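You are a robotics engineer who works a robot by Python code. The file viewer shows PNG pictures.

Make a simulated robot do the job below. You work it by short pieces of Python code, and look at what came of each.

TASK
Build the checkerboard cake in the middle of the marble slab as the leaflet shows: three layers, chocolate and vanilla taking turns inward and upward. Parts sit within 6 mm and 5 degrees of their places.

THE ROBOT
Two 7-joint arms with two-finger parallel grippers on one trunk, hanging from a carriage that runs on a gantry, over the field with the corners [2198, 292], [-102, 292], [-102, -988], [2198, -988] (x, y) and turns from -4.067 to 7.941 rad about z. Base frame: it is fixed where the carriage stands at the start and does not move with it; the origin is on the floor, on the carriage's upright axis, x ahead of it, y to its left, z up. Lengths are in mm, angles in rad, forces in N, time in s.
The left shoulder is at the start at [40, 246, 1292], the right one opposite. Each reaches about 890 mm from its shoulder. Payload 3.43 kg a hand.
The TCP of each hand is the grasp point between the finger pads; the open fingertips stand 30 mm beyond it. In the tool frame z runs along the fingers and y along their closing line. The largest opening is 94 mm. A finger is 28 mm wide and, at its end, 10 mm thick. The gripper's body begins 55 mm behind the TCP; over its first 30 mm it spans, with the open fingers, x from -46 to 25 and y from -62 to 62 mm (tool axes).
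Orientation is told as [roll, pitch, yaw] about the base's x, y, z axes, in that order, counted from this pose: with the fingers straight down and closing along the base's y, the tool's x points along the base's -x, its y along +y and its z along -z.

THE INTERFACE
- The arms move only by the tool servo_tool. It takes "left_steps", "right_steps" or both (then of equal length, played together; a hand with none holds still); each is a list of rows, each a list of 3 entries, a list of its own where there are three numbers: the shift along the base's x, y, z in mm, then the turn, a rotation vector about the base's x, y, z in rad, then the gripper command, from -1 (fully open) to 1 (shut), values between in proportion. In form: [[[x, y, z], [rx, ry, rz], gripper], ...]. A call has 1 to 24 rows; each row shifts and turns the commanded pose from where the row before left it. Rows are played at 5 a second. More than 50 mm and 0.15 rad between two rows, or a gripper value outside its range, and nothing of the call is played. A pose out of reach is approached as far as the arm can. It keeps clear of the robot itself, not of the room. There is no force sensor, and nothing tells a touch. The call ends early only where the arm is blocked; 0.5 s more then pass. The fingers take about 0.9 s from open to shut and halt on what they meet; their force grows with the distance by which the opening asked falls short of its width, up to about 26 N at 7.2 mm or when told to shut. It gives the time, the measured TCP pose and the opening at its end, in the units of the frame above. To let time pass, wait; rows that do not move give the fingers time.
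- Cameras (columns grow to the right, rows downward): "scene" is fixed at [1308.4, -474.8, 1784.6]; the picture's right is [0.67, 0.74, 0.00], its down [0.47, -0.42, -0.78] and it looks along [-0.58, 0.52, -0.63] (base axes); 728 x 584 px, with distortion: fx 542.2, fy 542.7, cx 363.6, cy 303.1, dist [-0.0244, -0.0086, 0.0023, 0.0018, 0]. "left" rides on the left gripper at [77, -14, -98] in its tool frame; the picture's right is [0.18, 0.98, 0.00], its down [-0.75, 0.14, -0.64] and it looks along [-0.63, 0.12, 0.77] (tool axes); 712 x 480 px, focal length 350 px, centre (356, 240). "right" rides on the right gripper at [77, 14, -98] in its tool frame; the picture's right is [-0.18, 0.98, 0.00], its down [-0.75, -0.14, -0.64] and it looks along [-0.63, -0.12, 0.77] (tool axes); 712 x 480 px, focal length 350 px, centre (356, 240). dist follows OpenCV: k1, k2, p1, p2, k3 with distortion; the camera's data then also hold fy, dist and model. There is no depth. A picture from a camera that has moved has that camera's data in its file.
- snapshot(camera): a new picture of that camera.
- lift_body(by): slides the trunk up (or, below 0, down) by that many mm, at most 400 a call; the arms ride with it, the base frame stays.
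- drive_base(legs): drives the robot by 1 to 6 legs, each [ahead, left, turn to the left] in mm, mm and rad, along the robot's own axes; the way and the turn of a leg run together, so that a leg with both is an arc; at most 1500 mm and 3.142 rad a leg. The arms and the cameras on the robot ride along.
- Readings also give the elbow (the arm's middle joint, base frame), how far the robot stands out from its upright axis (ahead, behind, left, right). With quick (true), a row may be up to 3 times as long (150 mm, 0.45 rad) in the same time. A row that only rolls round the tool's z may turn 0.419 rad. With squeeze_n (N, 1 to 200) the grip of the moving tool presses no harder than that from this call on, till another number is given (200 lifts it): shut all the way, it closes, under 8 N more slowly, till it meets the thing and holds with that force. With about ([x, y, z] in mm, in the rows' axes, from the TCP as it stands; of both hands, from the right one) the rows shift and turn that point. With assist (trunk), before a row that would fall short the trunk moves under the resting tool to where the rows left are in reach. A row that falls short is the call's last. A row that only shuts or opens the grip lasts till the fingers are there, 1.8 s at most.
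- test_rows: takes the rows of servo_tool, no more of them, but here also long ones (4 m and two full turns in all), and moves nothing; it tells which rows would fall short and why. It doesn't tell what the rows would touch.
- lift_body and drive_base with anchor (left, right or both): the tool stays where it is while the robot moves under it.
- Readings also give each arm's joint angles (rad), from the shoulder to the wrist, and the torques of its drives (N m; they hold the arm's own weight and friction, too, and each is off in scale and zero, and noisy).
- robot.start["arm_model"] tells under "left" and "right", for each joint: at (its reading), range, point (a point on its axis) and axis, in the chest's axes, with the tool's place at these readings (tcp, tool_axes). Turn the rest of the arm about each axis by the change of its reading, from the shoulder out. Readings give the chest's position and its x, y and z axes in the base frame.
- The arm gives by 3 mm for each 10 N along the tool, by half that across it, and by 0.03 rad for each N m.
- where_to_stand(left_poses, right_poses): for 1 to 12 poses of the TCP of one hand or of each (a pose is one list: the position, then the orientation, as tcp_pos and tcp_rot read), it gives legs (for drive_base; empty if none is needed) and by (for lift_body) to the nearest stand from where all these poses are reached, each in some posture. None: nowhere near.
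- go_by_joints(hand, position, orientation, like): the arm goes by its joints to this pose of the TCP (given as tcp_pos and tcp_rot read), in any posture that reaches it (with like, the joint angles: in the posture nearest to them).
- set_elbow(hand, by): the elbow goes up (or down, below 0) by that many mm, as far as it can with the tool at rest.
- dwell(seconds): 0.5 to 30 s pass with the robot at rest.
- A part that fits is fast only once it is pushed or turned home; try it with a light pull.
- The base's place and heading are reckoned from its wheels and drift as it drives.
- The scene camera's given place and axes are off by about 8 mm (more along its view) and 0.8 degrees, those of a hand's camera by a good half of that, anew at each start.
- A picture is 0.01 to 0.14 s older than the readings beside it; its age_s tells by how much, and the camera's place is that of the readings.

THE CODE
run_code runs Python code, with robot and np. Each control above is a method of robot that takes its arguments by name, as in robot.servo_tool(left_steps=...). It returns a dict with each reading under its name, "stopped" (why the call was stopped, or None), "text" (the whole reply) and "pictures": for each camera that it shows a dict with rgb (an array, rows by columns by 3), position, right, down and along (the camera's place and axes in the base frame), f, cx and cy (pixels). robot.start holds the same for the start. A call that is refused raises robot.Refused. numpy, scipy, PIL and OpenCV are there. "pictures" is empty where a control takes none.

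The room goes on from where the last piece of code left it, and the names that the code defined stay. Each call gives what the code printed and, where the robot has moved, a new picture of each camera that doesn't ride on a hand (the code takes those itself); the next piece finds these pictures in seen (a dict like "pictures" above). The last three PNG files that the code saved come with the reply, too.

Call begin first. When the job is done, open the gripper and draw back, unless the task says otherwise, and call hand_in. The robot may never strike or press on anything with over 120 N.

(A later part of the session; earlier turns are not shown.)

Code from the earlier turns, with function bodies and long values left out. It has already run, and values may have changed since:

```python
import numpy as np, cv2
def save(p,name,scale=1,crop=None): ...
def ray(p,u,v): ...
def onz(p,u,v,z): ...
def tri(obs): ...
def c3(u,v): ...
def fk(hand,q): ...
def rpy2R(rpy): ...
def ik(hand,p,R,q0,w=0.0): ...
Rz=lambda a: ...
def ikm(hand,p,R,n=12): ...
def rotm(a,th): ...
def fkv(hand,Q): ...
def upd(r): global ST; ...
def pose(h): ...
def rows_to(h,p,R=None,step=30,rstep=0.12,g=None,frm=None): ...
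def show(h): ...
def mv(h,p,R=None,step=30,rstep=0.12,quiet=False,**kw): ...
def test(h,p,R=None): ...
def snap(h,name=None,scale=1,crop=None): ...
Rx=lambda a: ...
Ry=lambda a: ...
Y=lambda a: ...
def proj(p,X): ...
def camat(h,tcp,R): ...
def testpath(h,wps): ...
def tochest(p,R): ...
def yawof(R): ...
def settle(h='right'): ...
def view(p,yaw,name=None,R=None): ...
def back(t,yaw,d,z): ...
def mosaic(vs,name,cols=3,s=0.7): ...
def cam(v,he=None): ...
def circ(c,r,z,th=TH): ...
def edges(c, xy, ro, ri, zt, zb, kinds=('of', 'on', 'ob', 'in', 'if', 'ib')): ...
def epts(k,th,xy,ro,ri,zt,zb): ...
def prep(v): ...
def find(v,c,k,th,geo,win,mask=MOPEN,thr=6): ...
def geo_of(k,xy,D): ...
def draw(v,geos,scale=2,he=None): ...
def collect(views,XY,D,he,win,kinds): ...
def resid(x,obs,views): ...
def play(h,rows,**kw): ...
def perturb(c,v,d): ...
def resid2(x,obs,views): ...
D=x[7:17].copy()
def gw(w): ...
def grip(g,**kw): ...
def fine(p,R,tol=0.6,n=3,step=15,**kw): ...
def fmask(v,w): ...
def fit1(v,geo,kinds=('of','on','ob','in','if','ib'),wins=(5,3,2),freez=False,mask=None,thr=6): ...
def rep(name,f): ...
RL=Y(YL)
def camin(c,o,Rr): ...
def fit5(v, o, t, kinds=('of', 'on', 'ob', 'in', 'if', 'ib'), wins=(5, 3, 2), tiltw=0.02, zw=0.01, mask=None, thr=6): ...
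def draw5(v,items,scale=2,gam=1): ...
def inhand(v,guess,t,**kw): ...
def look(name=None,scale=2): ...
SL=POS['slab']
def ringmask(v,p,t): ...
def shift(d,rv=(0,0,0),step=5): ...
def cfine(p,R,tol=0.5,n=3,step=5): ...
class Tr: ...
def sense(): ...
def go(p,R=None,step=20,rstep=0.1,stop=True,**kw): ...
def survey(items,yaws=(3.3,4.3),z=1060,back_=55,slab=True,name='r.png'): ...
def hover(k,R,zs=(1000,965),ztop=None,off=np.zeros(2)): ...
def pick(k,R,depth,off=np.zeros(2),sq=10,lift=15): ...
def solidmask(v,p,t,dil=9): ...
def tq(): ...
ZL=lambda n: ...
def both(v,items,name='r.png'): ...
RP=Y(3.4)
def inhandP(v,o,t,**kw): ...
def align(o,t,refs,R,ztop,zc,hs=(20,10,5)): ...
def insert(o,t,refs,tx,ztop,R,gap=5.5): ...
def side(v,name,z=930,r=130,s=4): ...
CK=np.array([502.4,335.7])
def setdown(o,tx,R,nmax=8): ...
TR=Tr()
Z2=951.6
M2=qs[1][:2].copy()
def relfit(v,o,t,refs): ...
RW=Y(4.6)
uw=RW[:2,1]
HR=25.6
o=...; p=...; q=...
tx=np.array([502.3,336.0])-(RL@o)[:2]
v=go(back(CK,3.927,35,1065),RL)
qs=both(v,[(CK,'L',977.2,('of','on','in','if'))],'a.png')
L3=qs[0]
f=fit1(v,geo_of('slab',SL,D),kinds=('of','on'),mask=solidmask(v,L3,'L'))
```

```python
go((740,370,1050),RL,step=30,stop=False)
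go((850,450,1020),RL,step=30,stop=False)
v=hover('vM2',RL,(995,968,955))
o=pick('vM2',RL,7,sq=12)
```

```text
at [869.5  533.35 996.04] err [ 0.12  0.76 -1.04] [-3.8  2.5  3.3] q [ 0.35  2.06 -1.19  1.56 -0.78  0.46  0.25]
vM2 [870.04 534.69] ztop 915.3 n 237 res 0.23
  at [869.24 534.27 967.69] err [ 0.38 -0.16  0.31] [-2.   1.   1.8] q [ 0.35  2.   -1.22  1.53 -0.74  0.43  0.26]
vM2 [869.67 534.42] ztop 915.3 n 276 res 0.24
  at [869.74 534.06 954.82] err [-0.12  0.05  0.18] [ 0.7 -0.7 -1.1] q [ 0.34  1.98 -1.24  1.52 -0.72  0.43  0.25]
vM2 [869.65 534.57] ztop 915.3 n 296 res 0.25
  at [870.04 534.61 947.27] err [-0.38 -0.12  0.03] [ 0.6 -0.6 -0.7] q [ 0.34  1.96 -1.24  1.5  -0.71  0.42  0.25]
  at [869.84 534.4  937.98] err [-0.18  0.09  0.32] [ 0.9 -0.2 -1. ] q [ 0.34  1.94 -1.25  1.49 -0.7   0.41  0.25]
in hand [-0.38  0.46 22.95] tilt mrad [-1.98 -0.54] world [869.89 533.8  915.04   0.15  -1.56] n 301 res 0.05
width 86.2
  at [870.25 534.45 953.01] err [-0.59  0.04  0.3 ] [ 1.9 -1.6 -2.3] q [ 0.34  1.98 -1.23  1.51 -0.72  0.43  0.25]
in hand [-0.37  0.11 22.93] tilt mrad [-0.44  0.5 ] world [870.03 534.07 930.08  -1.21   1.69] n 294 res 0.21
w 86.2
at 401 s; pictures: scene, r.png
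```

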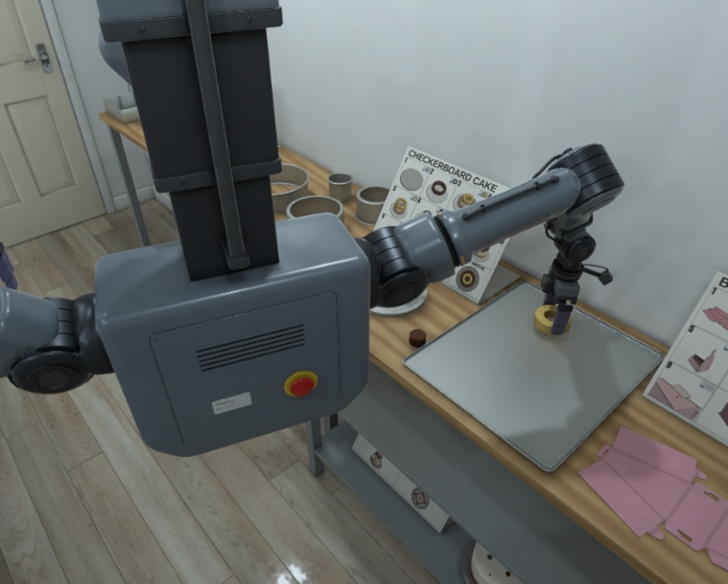

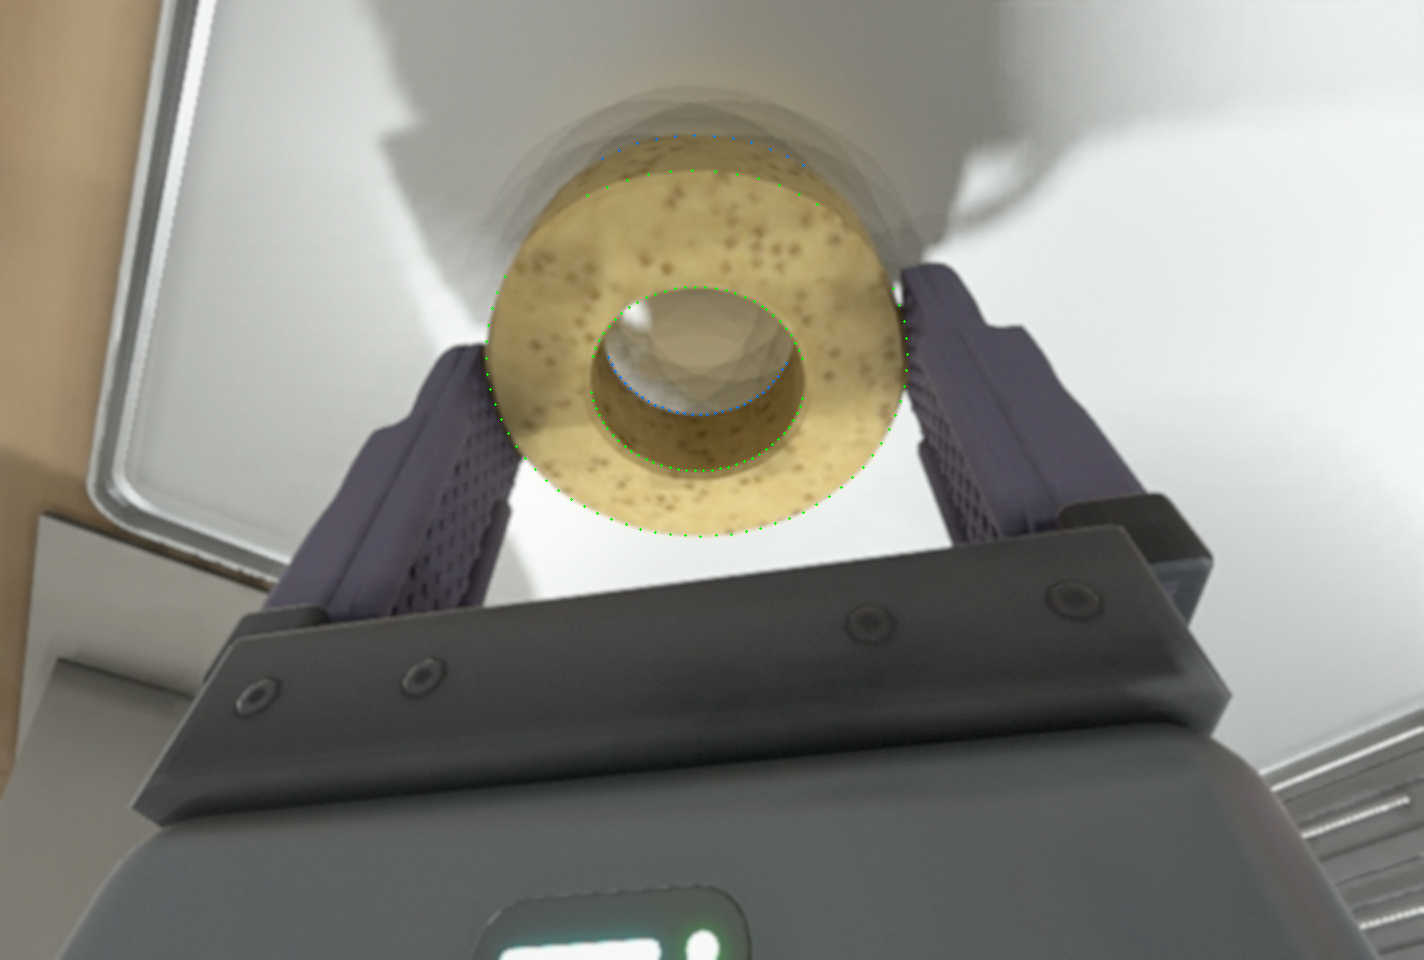

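```python
go((860,500,1000),RL,step=12,stop=False)
v=go((740,370,1055),RL,step=20); o,p=inhand(v,o,'M')
assert v['w']>84
Z3=977.5
refs=[(L3[:2],'L',Z3,('of','on','in'))]
o,tx,q=align(o,'M',refs,RL,Z3,1055)
```

```text
at [ 740.86  369.58 1054.61] err [-0.86  0.42  0.39] [-3.7  4.5  6. ] q [ 0.43  2.2  -0.84  2.2  -0.99  0.27  0.76]
in hand [-0.29  0.08 22.81] tilt mrad [ 3.34 -1.71] world [ 740.8   369.41 1031.79    0.1    -3.31] n 294 res 0.22
  at [ 501.44  337.33 1055.44] err [ 1.51 -1.04 -0.44] [ 5.4 -4.3 -6.8] q [-0.64  2.23  0.32  1.85 -1.    0.38  1.14]
  at [ 502.83  336.54 1042.2 ] err [ 0.11 -0.25  0.74] [-0.4  0.4  0.7] q [-0.67  2.23  0.32  1.85 -0.99  0.36  1.15]
in hand [-0.13  0.13 22.47] tilt mrad [-14.12  -5.2 ] world [ 502.84  336.36 1019.73    6.71  -14.11] n 284 res 0.13
   ref L [502.26 336.73 977.8 ] n 73 res 0.16 held-ref [ 0.58 -0.37]
   tq [14.98  5.01  6.   -5.48  0.07 -0.08 -0.51]
  at [ 502.65  336.69 1032.66] err [-0.38  0.22 -0.06] [-0.7  0.6  0. ] q [-0.7   2.23  0.32  1.85 -0.97  0.34  1.16]
in hand [-0.09  0.14 22.38] tilt mrad [-12.61  -5.61] world [ 502.7   336.54 1010.28    5.61  -13.51] n 299 res 0.17
   ref L [501.99 336.86 978.11] n 73 res 0.18 held-ref [ 0.7  -0.32]
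   tq [15.35  4.89  6.02 -5.28  0.08 -0.04 -0.53]
  at [ 501.95  336.38 1027.57] err [ 0.14  0.58 -0.07] [-0.1  0.3  0.5] q [-0.72  2.23  0.32  1.84 -0.96  0.34  1.16]
in hand [-0.1   0.14 22.36] tilt mrad [-12.91  -6.24] world [ 501.99  336.21 1005.21    4.82  -13.85] n 298 res 0.17
   ref L [502.52 336.52 978.  ] n 62 res 0.09 held-ref [-0.54 -0.31]
   tq [14.93  4.92  6.09 -5.5   0.07 -0.09 -0.53]
at 413 s; pictures: scene, r.png
```

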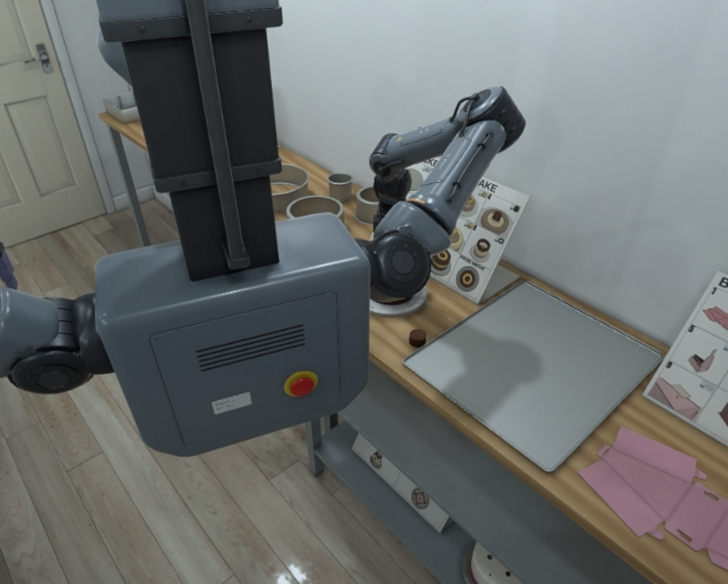

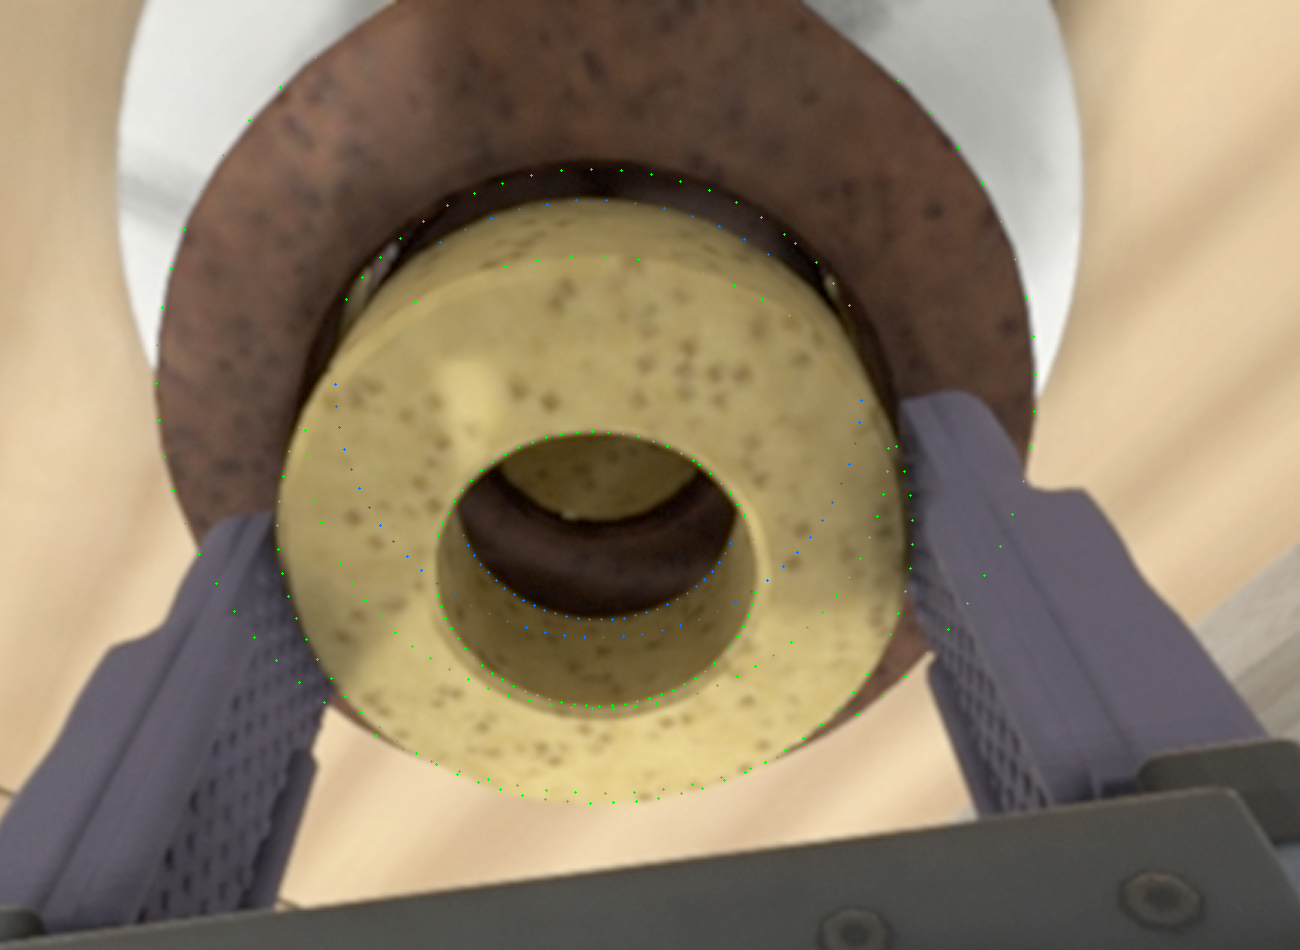

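```python
o=np.array([-0.3,0.12,22.8]); tx=np.array([502.4,336.4])-(RL@o)[:2]
refs=[(L3[:2],'L',Z3,('of','on'))]
o,p,q=insert(o,'M',refs,tx,Z3,RL,gap=5)
ok=p[2]-q[0][2]<15 and np.hypot(p[3],p[4])<40
print('ok',ok)
if ok:
    grip(-1); TR.P+=0.5
    go(TR.p+[0,0,40],step=8,stop=False)
    v=go(back(CK,3.927,25,1055),RL)
    qs=both(v,[(CK,'L',Z3,('of','on')),(CK,'M',Z3,('of','in','if'))],'a.png')
```

```text
at [ 502.43  336.41 1023.08] err [ 0.1   0.28 -0.15] [-0.3  0.5  0.4] q [-0.72  2.23  0.32  1.84 -0.95  0.33  1.16]
in hand [-0.06  0.19 22.26] tilt mrad [-12.22  -3.15] world [ 502.53  336.25 1000.82    6.72  -11.42] n 304 res 0.21
   ref L [502.08 335.96 978.  ] n 63 res 0.19 held-ref [0.45 0.29]
   dtq [-0.36 -0.19  0.11  0.56  0.1  -0.01  0.01]
  at [ 502.64  336.84 1019.51] err [-0.11 -0.14 -0.06] [-0.3  0.4  0.4] q [-0.73  2.23  0.32  1.84 -0.94  0.32  1.16]
in hand [-0.07  0.18 22.28] tilt mrad [-12.37  -3.32] world [502.72 336.67 997.23   6.66 -11.49] n 305 res 0.21
   ref L [502.68 335.94 977.82] n 87 res 0.02 held-ref [0.04 0.73]
   dtq [ 0.43 -0.27 -0.14  0.52  0.07  0.02 -0.01]
  at [ 502.45  336.9  1015.87] err [ 0.08 -0.2   0.11] [-0.4  0.4  0.5] q [-0.74  2.23  0.32  1.84 -0.94  0.32  1.16]
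in hand [-0.02  0.24 22.19] tilt mrad [-13.2   -1.35] world [502.62 336.73 993.68   8.73 -10.69] n 284 res 0.21
   ref L [502.4  336.06 978.26] n 87 res 0.01 held-ref [0.21 0.67]
   dtq [ 0.33 -0.17 -0.18  0.47  0.07  0.05  0.01]
  at [ 502.52  336.7  1012.72] err [ 0.01 -0.01 -0.22] [-0.   0.1  0.3] q [-0.75  2.23  0.32  1.84 -0.93  0.31  1.16]
in hand [ 0.02  0.25 22.15] tilt mrad [-12.72  -1.31] world [502.71 336.54 990.56   8.11 -10.01] n 282 res 0.21
   ref L [502.99 336.63 977.62] n 86 res 0.06 held-ref [-0.27 -0.09]
   dtq [ 0.37 -0.33 -0.44  1.08  0.   -0.02  0.07]
ok True
width 94.0
  at [ 521.26  352.82 1055.08] err [-1.18  0.56 -0.08] [-0.2  0.3  0.9] q [-0.59  2.19  0.26  1.85 -1.03  0.37  1.09]
L [501.61 336.32 978.01   1.89 -19.57] n 84 res 0.05
M [502.9  335.95 978.52  -1.68   4.02] n 223 res 0.22
at 422 s; pictures: scene, r.png, a.png
```

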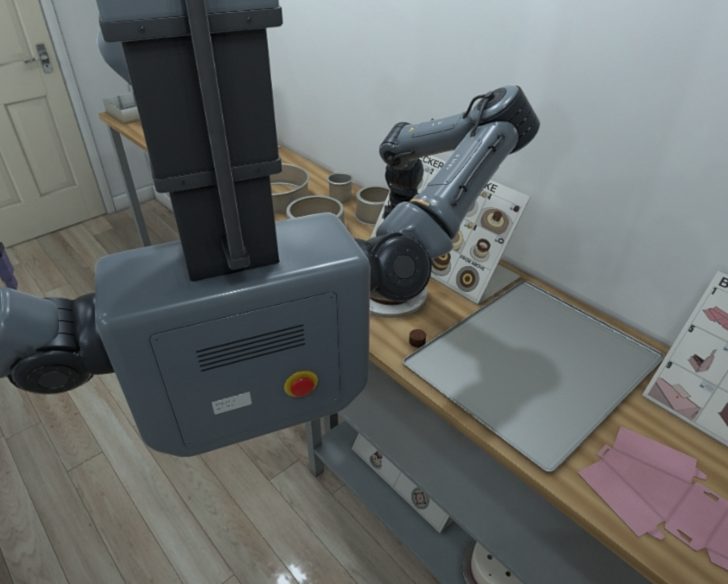

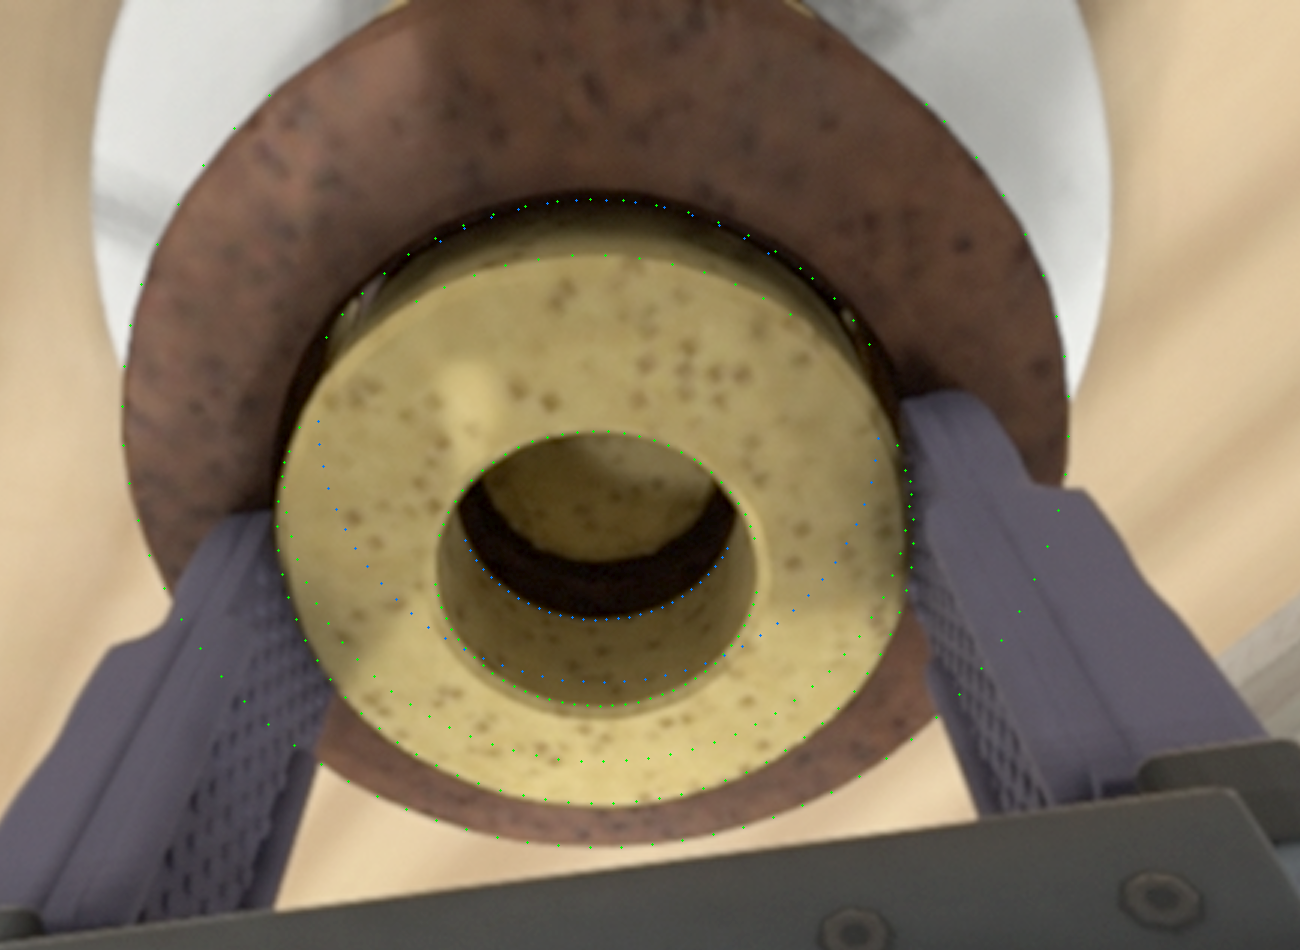

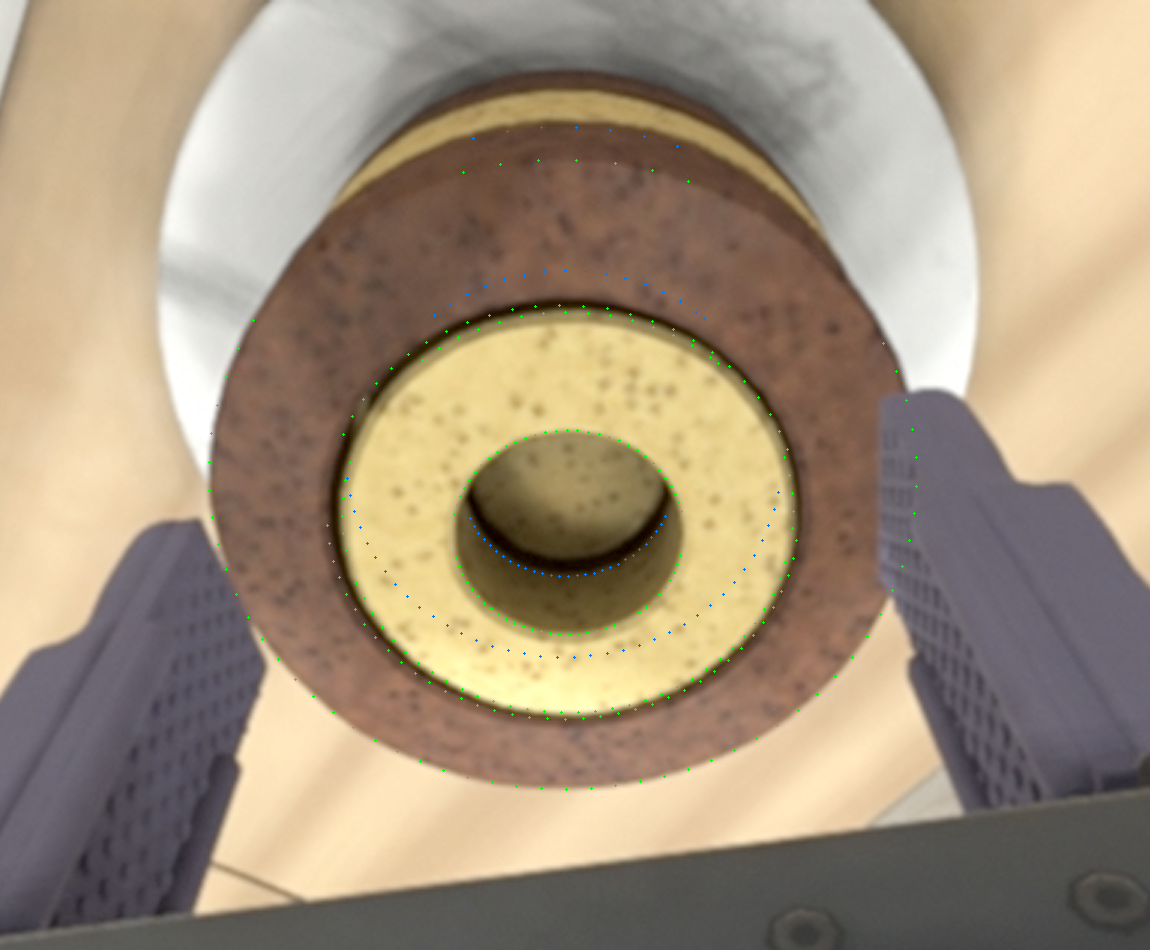

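```python
M3=qs[1][:2].copy()
grip(gw(54))
go((640,310,1045),RP,step=25,stop=False)
v=hover('cP2',RP,(985,965,952))
o=pick('cP2',RP,6,sq=8)
```

```text
width 53.9
  at [683.11 255.24 984.58] err [ 0.47 -0.03  0.42] [-2.9 -2.9  0.6] q [ 0.14  1.91 -0.54  2.42 -1.06 -0.06  1.69]
cP2 [684.5  254.42] ztop 911.5 n 141 res 0.24
  at [683.57 255.49 964.86] err [ 0.01 -0.28  0.14] [1.7 2.2 1. ] q [ 0.1   1.86 -0.55  2.39 -1.06 -0.11  1.66]
cP2 [683.74 255.19] ztop 911.5 n 144 res 0.25
  at [683.3  255.02 951.81] err [0.28 0.19 0.19] [0.6 1.6 0.6] q [ 0.07  1.82 -0.55  2.37 -1.06 -0.15  1.65]
cP2 [684.14 255.22] ztop 911.5 n 142 res 0.24
  at [683.72 255.15 943.61] err [ 0.22  0.06 -0.12] [0.6 1.1 0.6] q [ 0.06  1.8  -0.56  2.36 -1.06 -0.17  1.63]
  at [683.94 255.2  935.98] err [ 0.    0.01 -0.49] [-0.8 -0.5  0.1] q [ 0.05  1.78 -0.57  2.35 -1.04 -0.2   1.62]
in hand [-0.18  0.23 24.49] tilt mrad [ 1.15 -1.28] world [683.81 254.95 911.49  -0.75   1.33] n 147 res 0.23
width 39.8
  at [683.66 254.69 950.42] err [0.28 0.52 0.07] [-1.6 -1.9  0.4] q [ 0.07  1.82 -0.56  2.38 -1.04 -0.16  1.64]
in hand [-0.17  0.22 24.58] tilt mrad [2.89 2.54] world [683.5  254.47 925.84   3.32   5.29] n 106 res 0.22
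w 39.8
at 437 s; pictures: scene, r.png
```

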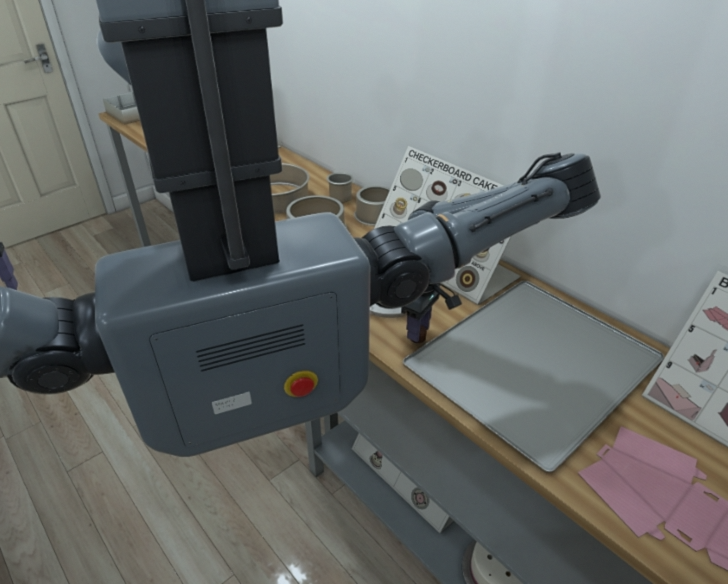

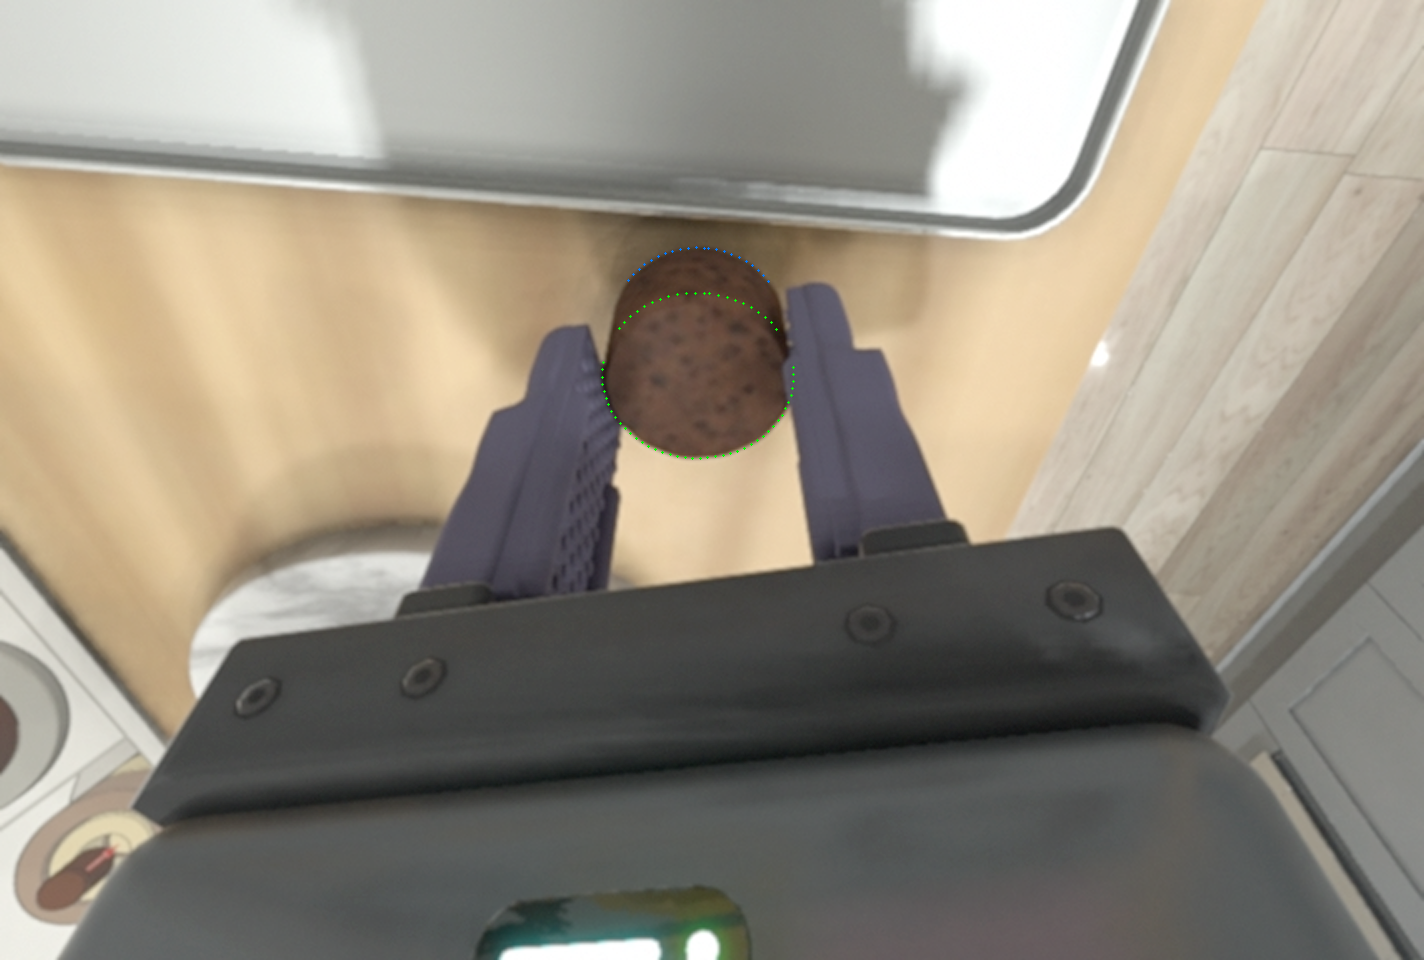

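```python
go((680,270,990),RP,step=12,stop=False)
v=go((655,310,1056),RP,step=15); assert v['w']>38
Z3=977.8
refs=[(M3,'M',Z3,('of','in')),(L3[:2],'L',Z3,('of',))]
o,tx,q=align(o,'P',refs,RP,Z3,1056)
```

```text
at [ 655.01  310.49 1055.41] err [-0.01 -0.49  0.59] [ 0.6  1.2 -3.6] q [ 0.17  2.01 -0.38  2.27 -1.15  0.21  1.58]
  at [ 502.9   336.49 1056.01] err [ 0.11 -0.27 -0.01] [ 0.1  2.  -3.9] q [-0.64  2.23  0.32  1.85 -1.01  0.38  1.67]
  at [ 502.86  336.15 1045.24] err [ 0.15  0.06 -0.24] [0.  0.4 1.4] q [-0.67  2.23  0.32  1.85 -1.    0.36  1.68]
in hand [-0.29  0.15 24.85] tilt mrad [0.41 0.13] world [ 502.63  335.94 1020.39    0.      0.03] n 73 res 0.17
   ref M [502.48 336.57 978.66] n 94 res 0.35 held-ref [ 0.14 -0.63]
   ref L [501.51 337.3  977.1 ] n 81 res 0.03 held-ref [ 1.12 -1.36]
   tq [14.99  5.06  6.11 -5.54  0.12 -0.11 -0.53]
  at [ 503.09  336.5  1035.48] err [-0.36  0.28 -0.2 ] [-0.   0.5  1.5] q [-0.69  2.22  0.32  1.85 -0.98  0.34  1.68]
in hand [-0.33  0.02 24.4 ] tilt mrad [0.43 0.1 ] world [ 502.79  336.41 1011.08    0.03   -0.02] n 73 res 0.14
   ref M [502.76 336.72 978.64] n 85 res 0.23 held-ref [ 0.02 -0.31]
   ref L [501.51 337.32 977.86] n 80 res 0.10 held-ref [ 1.28 -0.91]
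   tq [14.79  5.1   6.2  -5.25  0.15 -0.03 -0.55]
  at [ 502.7   336.88 1029.63] err [ 0.24 -0.14  0.2 ] [0.1 0.6 1. ] q [-0.71  2.23  0.32  1.84 -0.97  0.34  1.68]
in hand [-0.25  0.18 24.6 ] tilt mrad [0.7  0.31] world [ 502.52  336.65 1005.03    0.04    0.2 ] n 65 res 0.17
   ref M [502.94 336.61 978.95] n 86 res 0.24 held-ref [-0.42  0.04]
   ref L [501.65 337.2  977.9 ] n 82 res 0.05 held-ref [ 0.87 -0.56]
   tq [15.    4.65  6.   -5.32  0.07 -0.06 -0.5 ]
at 446 s; pictures: scene, r.png
```

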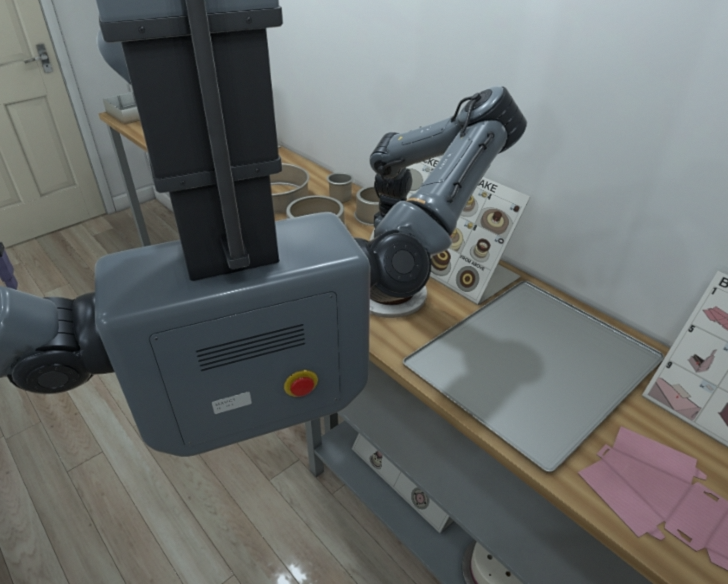

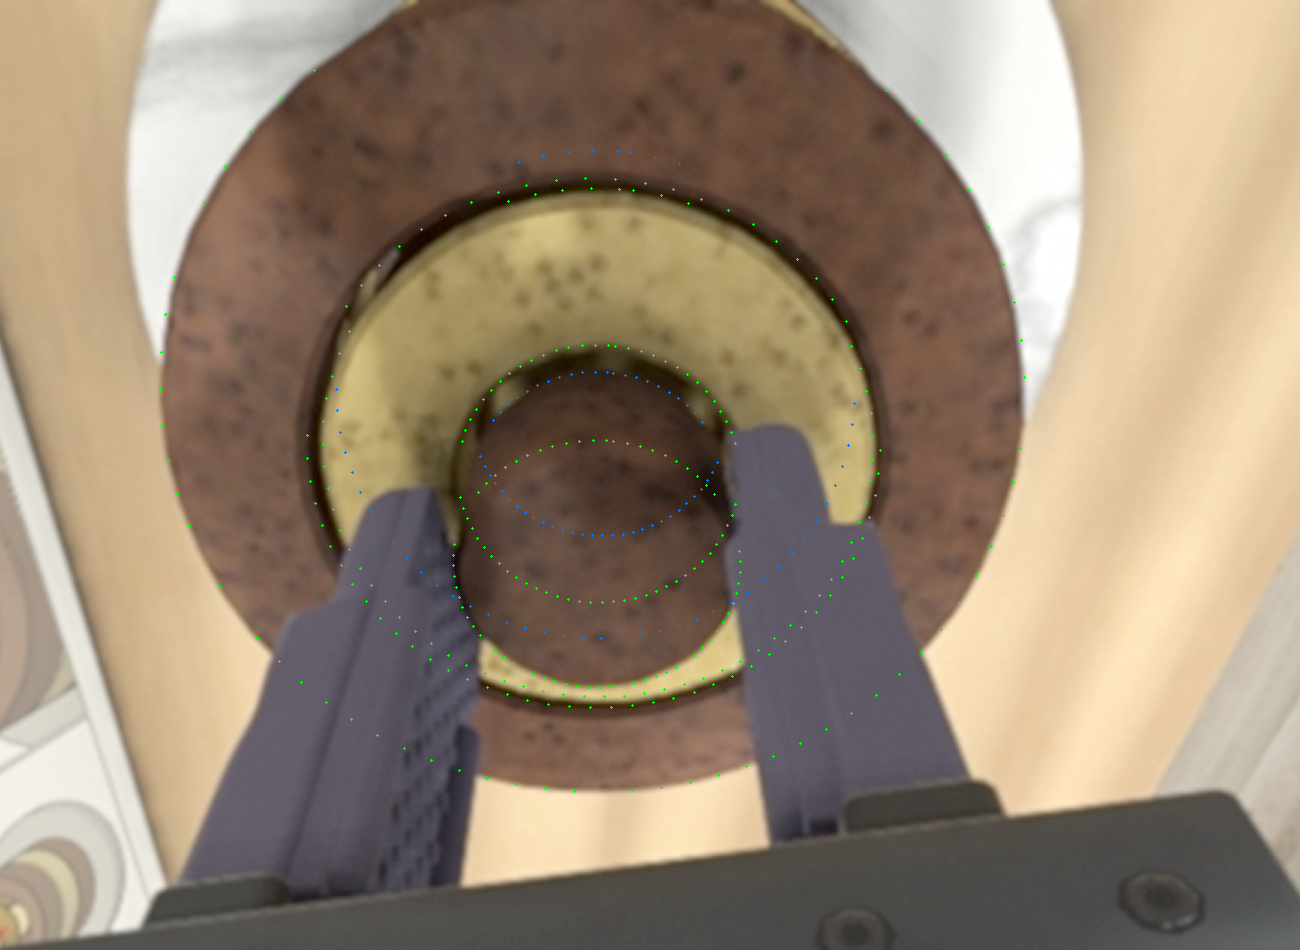

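```python
o=np.array([-0.2,0.2,24.5]); tx=np.array([502.6,336.6])-(RP@o)[:2]
refs=[(L3[:2],'L',Z3,('of',))]
o,p,q=insert(o,'P',refs,tx,Z3,RP,gap=5)
ok=p[2]-q[0][2]<15 and np.hypot(p[3],p[4])<40
print('ok',ok)
if ok:
    grip(gw(52)); TR.P+=0.5
    go(TR.p+[0,0,40],step=8,stop=False)
    grip(-1)
    for yw in (3.1,4.2):
        v=go(back(CK,yw,45,1110),Y(yw))
        qs=both(v,[(CK,'L',Z3,('of','on','ob')),(M3,'M',Z3,('of','in'))],'a.png')
        f=fit1(v,geo_of('slab',SL,D),kinds=('of','on'),mask=solidmask(v,qs[0],'L')); rep('slab',f)
    v=go((640,345,1040),Ry(0.25)@Y(3.3)); side(v,'b.png',940,r=130)
```

```text
at [ 502.6   336.99 1024.95] err [ 0.14 -0.15 -0.03] [-0.1  0.3  1.2] q [-0.72  2.23  0.32  1.84 -0.96  0.33  1.68]
in hand [-0.06  0.18 24.43] tilt mrad [ 0.95 -0.11] world [ 502.6   336.8  1000.53   -0.3     0.56] n 64 res 0.04
   ref L [501.58 337.47 977.89] n 81 res 0.08 held-ref [ 1.02 -0.67]
   dtq [-0.06  0.01  0.    0.28  0.06 -0.02 -0.01]
  at [ 502.69  336.82 1021.06] err [ 0.06  0.02 -0.18] [ 1.9 -1.1 -1.5] q [-0.73  2.22  0.32  1.84 -0.95  0.33  1.67]
in hand [ 0.29  0.28 24.02] tilt mrad [-1.63  1.31] world [503.01 336.58 997.05  -0.22  -0.1 ] n 100 res 0.13
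   ref L [501.71 337.   977.94] n 81 res 0.06 held-ref [ 1.3  -0.42]
   dtq [-0.04  0.77 -0.09  0.33  0.05  0.02 -0.02]
  at [ 502.66  337.   1016.66] err [ 0.08 -0.16  0.18] [ 1.6 -1.1 -1.2] q [-0.74  2.22  0.32  1.84 -0.94  0.32  1.67]
in hand [-0.01  0.18 24.36] tilt mrad [-0.63  1.09] world [502.67 336.79 992.31  -0.41   0.78] n 106 res 0.17
   ref L [501.6  337.22 977.85] n 81 res 0.06 held-ref [ 1.07 -0.43]
   dtq [ 0.01 -0.06 -0.18  0.55  0.    0.03 -0.05]
  at [ 502.8   336.57 1012.98] err [-0.05  0.27 -0.18] [-0.3 -1.3  0.6] q [-0.75  2.22  0.33  1.84 -0.93  0.3   1.69]
in hand [-0.02  0.18 24.38] tilt mrad [-0.2  -0.56] world [502.79 336.4  988.6   -0.23   0.95] n 96 res 0.17
   ref L [502.54 337.19 977.77] n 79 res 0.09 held-ref [ 0.26 -0.79]
   dtq [-0.99 -0.54 -0.81  0.52 -0.05 -0.05 -0.01]
ok True
width 52.1
width 94.1
  at [ 547.75  333.65 1110.25] err [-0.39  0.18 -0.25] [-5.3 -1.2 -1.4] q [-0.37  2.12  0.26  1.97 -1.21  0.39  1.91]
L [502.3  337.58 977.78  -1.24   0.77] n 122 res 0.06
M [502.   336.89 978.19   1.8    2.78] n 155 res 0.02
slab [502.14 335.68] ztop 901.4 n 52 res 0.02
  at [ 524.51  375.67 1109.74] err [-0.05 -0.75  0.26] [1.3 0.8 2. ] q [-0.45  2.27  0.16  1.8  -1.04  0.51  0.75]
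L [502.19 336.96 977.64   9.62  -4.59] n 143 res 0.16
M [502.19 336.62 978.27  -2.85  -3.2 ] n 155 res 0.02
slab [502.04 335.86] ztop 901.4 n 53 res 0.22
  at [ 638.44  344.63 1040.31] err [ 1.56  0.37 -0.31] [ 2.3  0.4 -1.5] q [ 0.44  2.02 -0.77  2.21 -0.86  0.14  1.52]
at 464 s; pictures: scene, r.png, a.png, b.png
```

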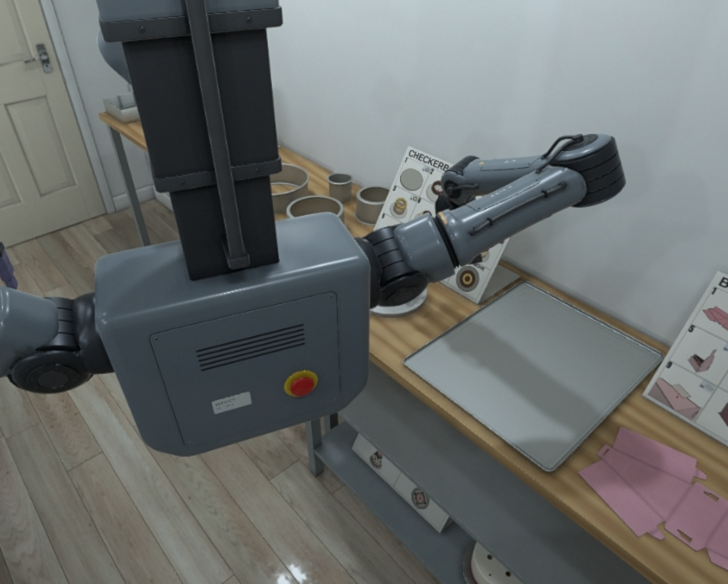

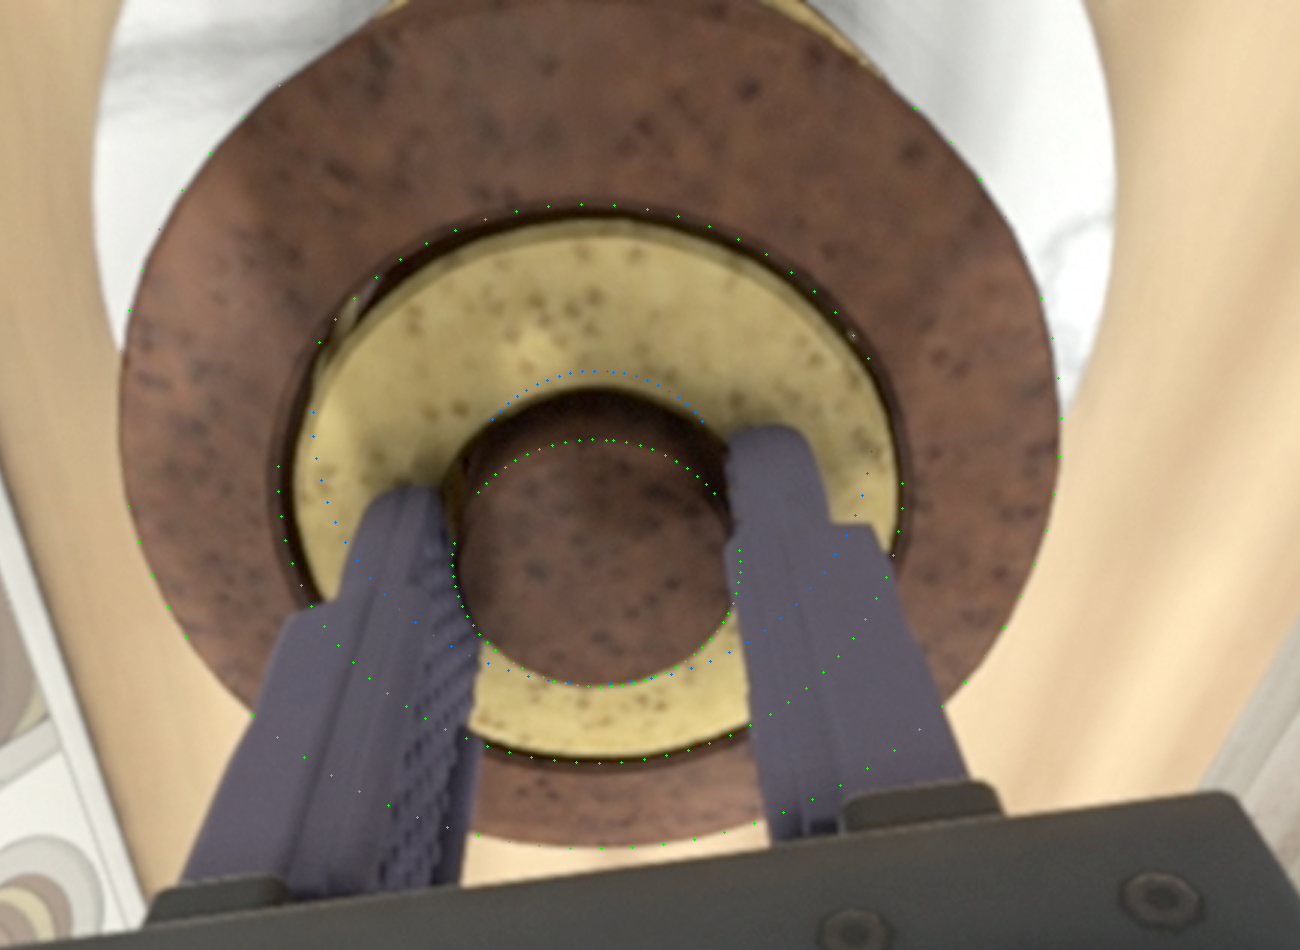

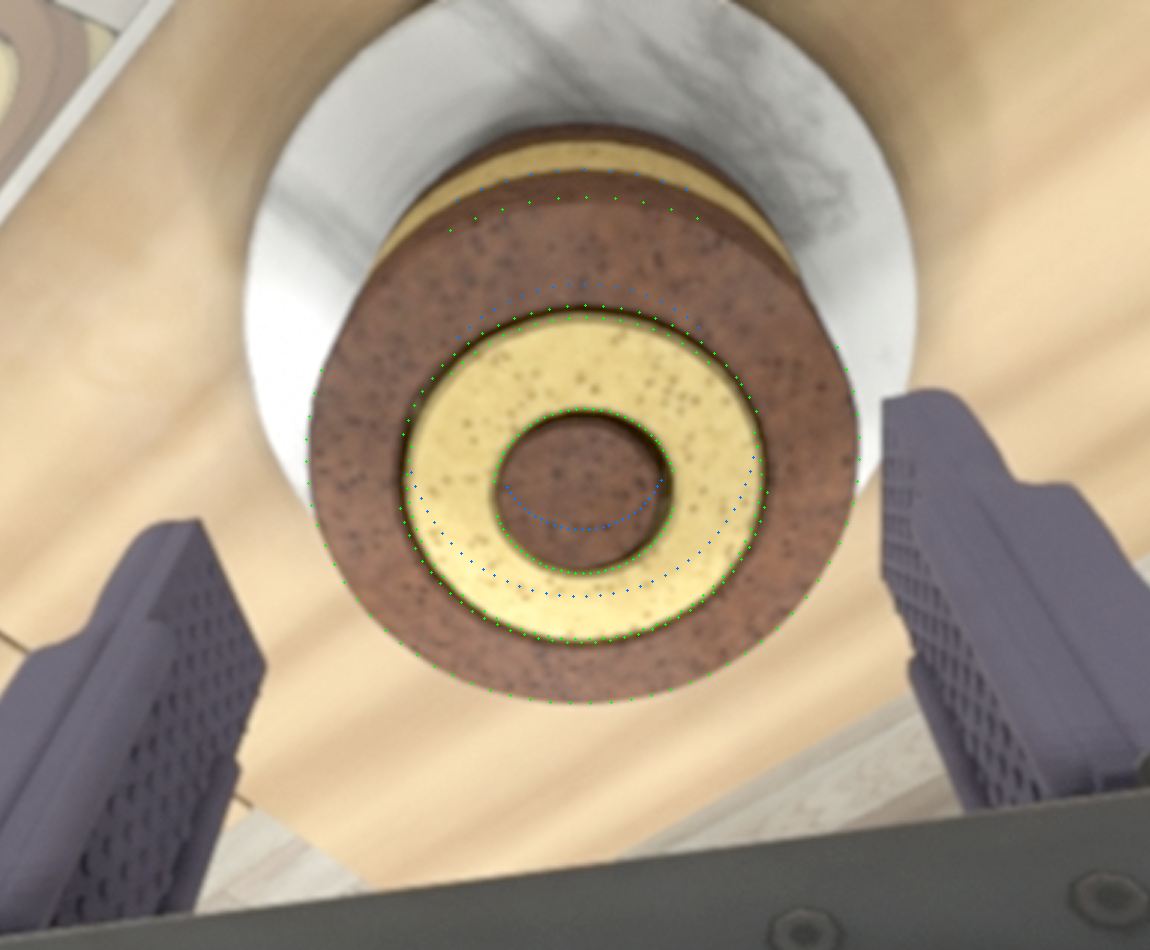

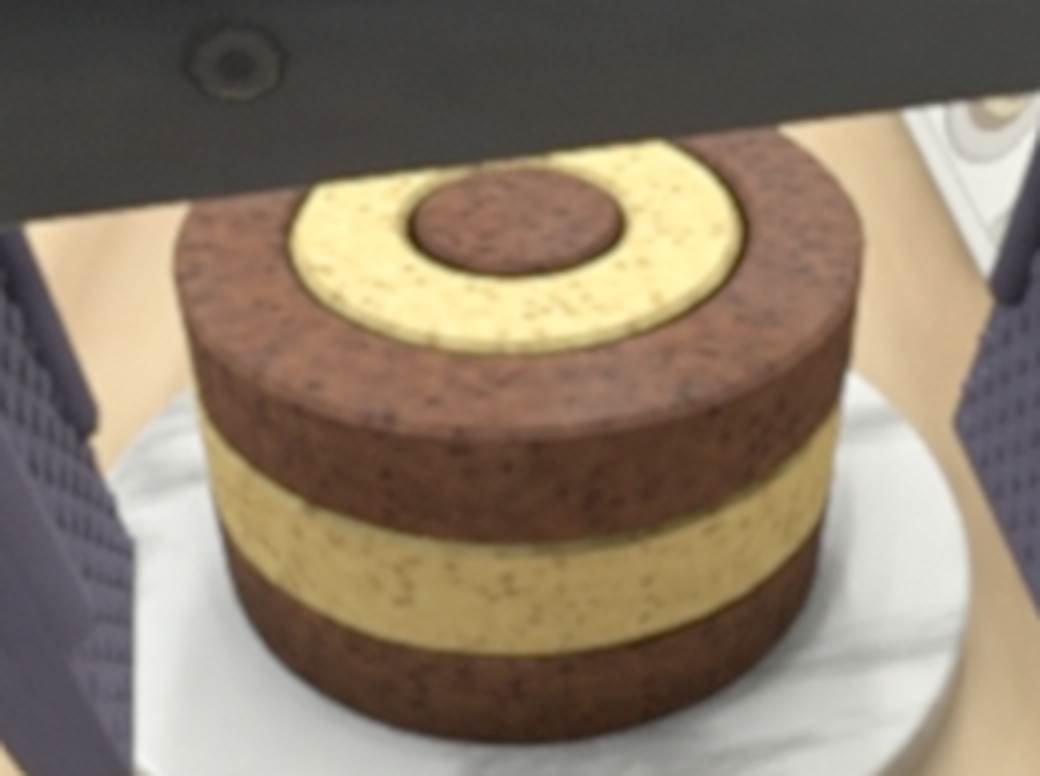

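```python
go((800,380,1120),Y(3.3),step=25)
upd(robot.lift_body(by=150)); upd(robot.dwell(seconds=2)); show('right')
v=look('r.png',2)
snap('scene','a.png',3,(260,130,700,490));
```

```text
at [ 800.43  378.74 1119.84] err [-0.43  1.26  0.16] [-3.1 -1.7  5.2] q [ 0.63  2.39 -0.94  2.2  -1.07  0.43  1.2 ]
right [ 801.6  379.4 1270.2] [-0.004, -0.003, -2.988] w 94.1 q [ 0.63  2.39 -0.94  2.2  -1.08  0.43  1.2 ] t 470.6
at 471 s; pictures: scene, r.png, a.png
```

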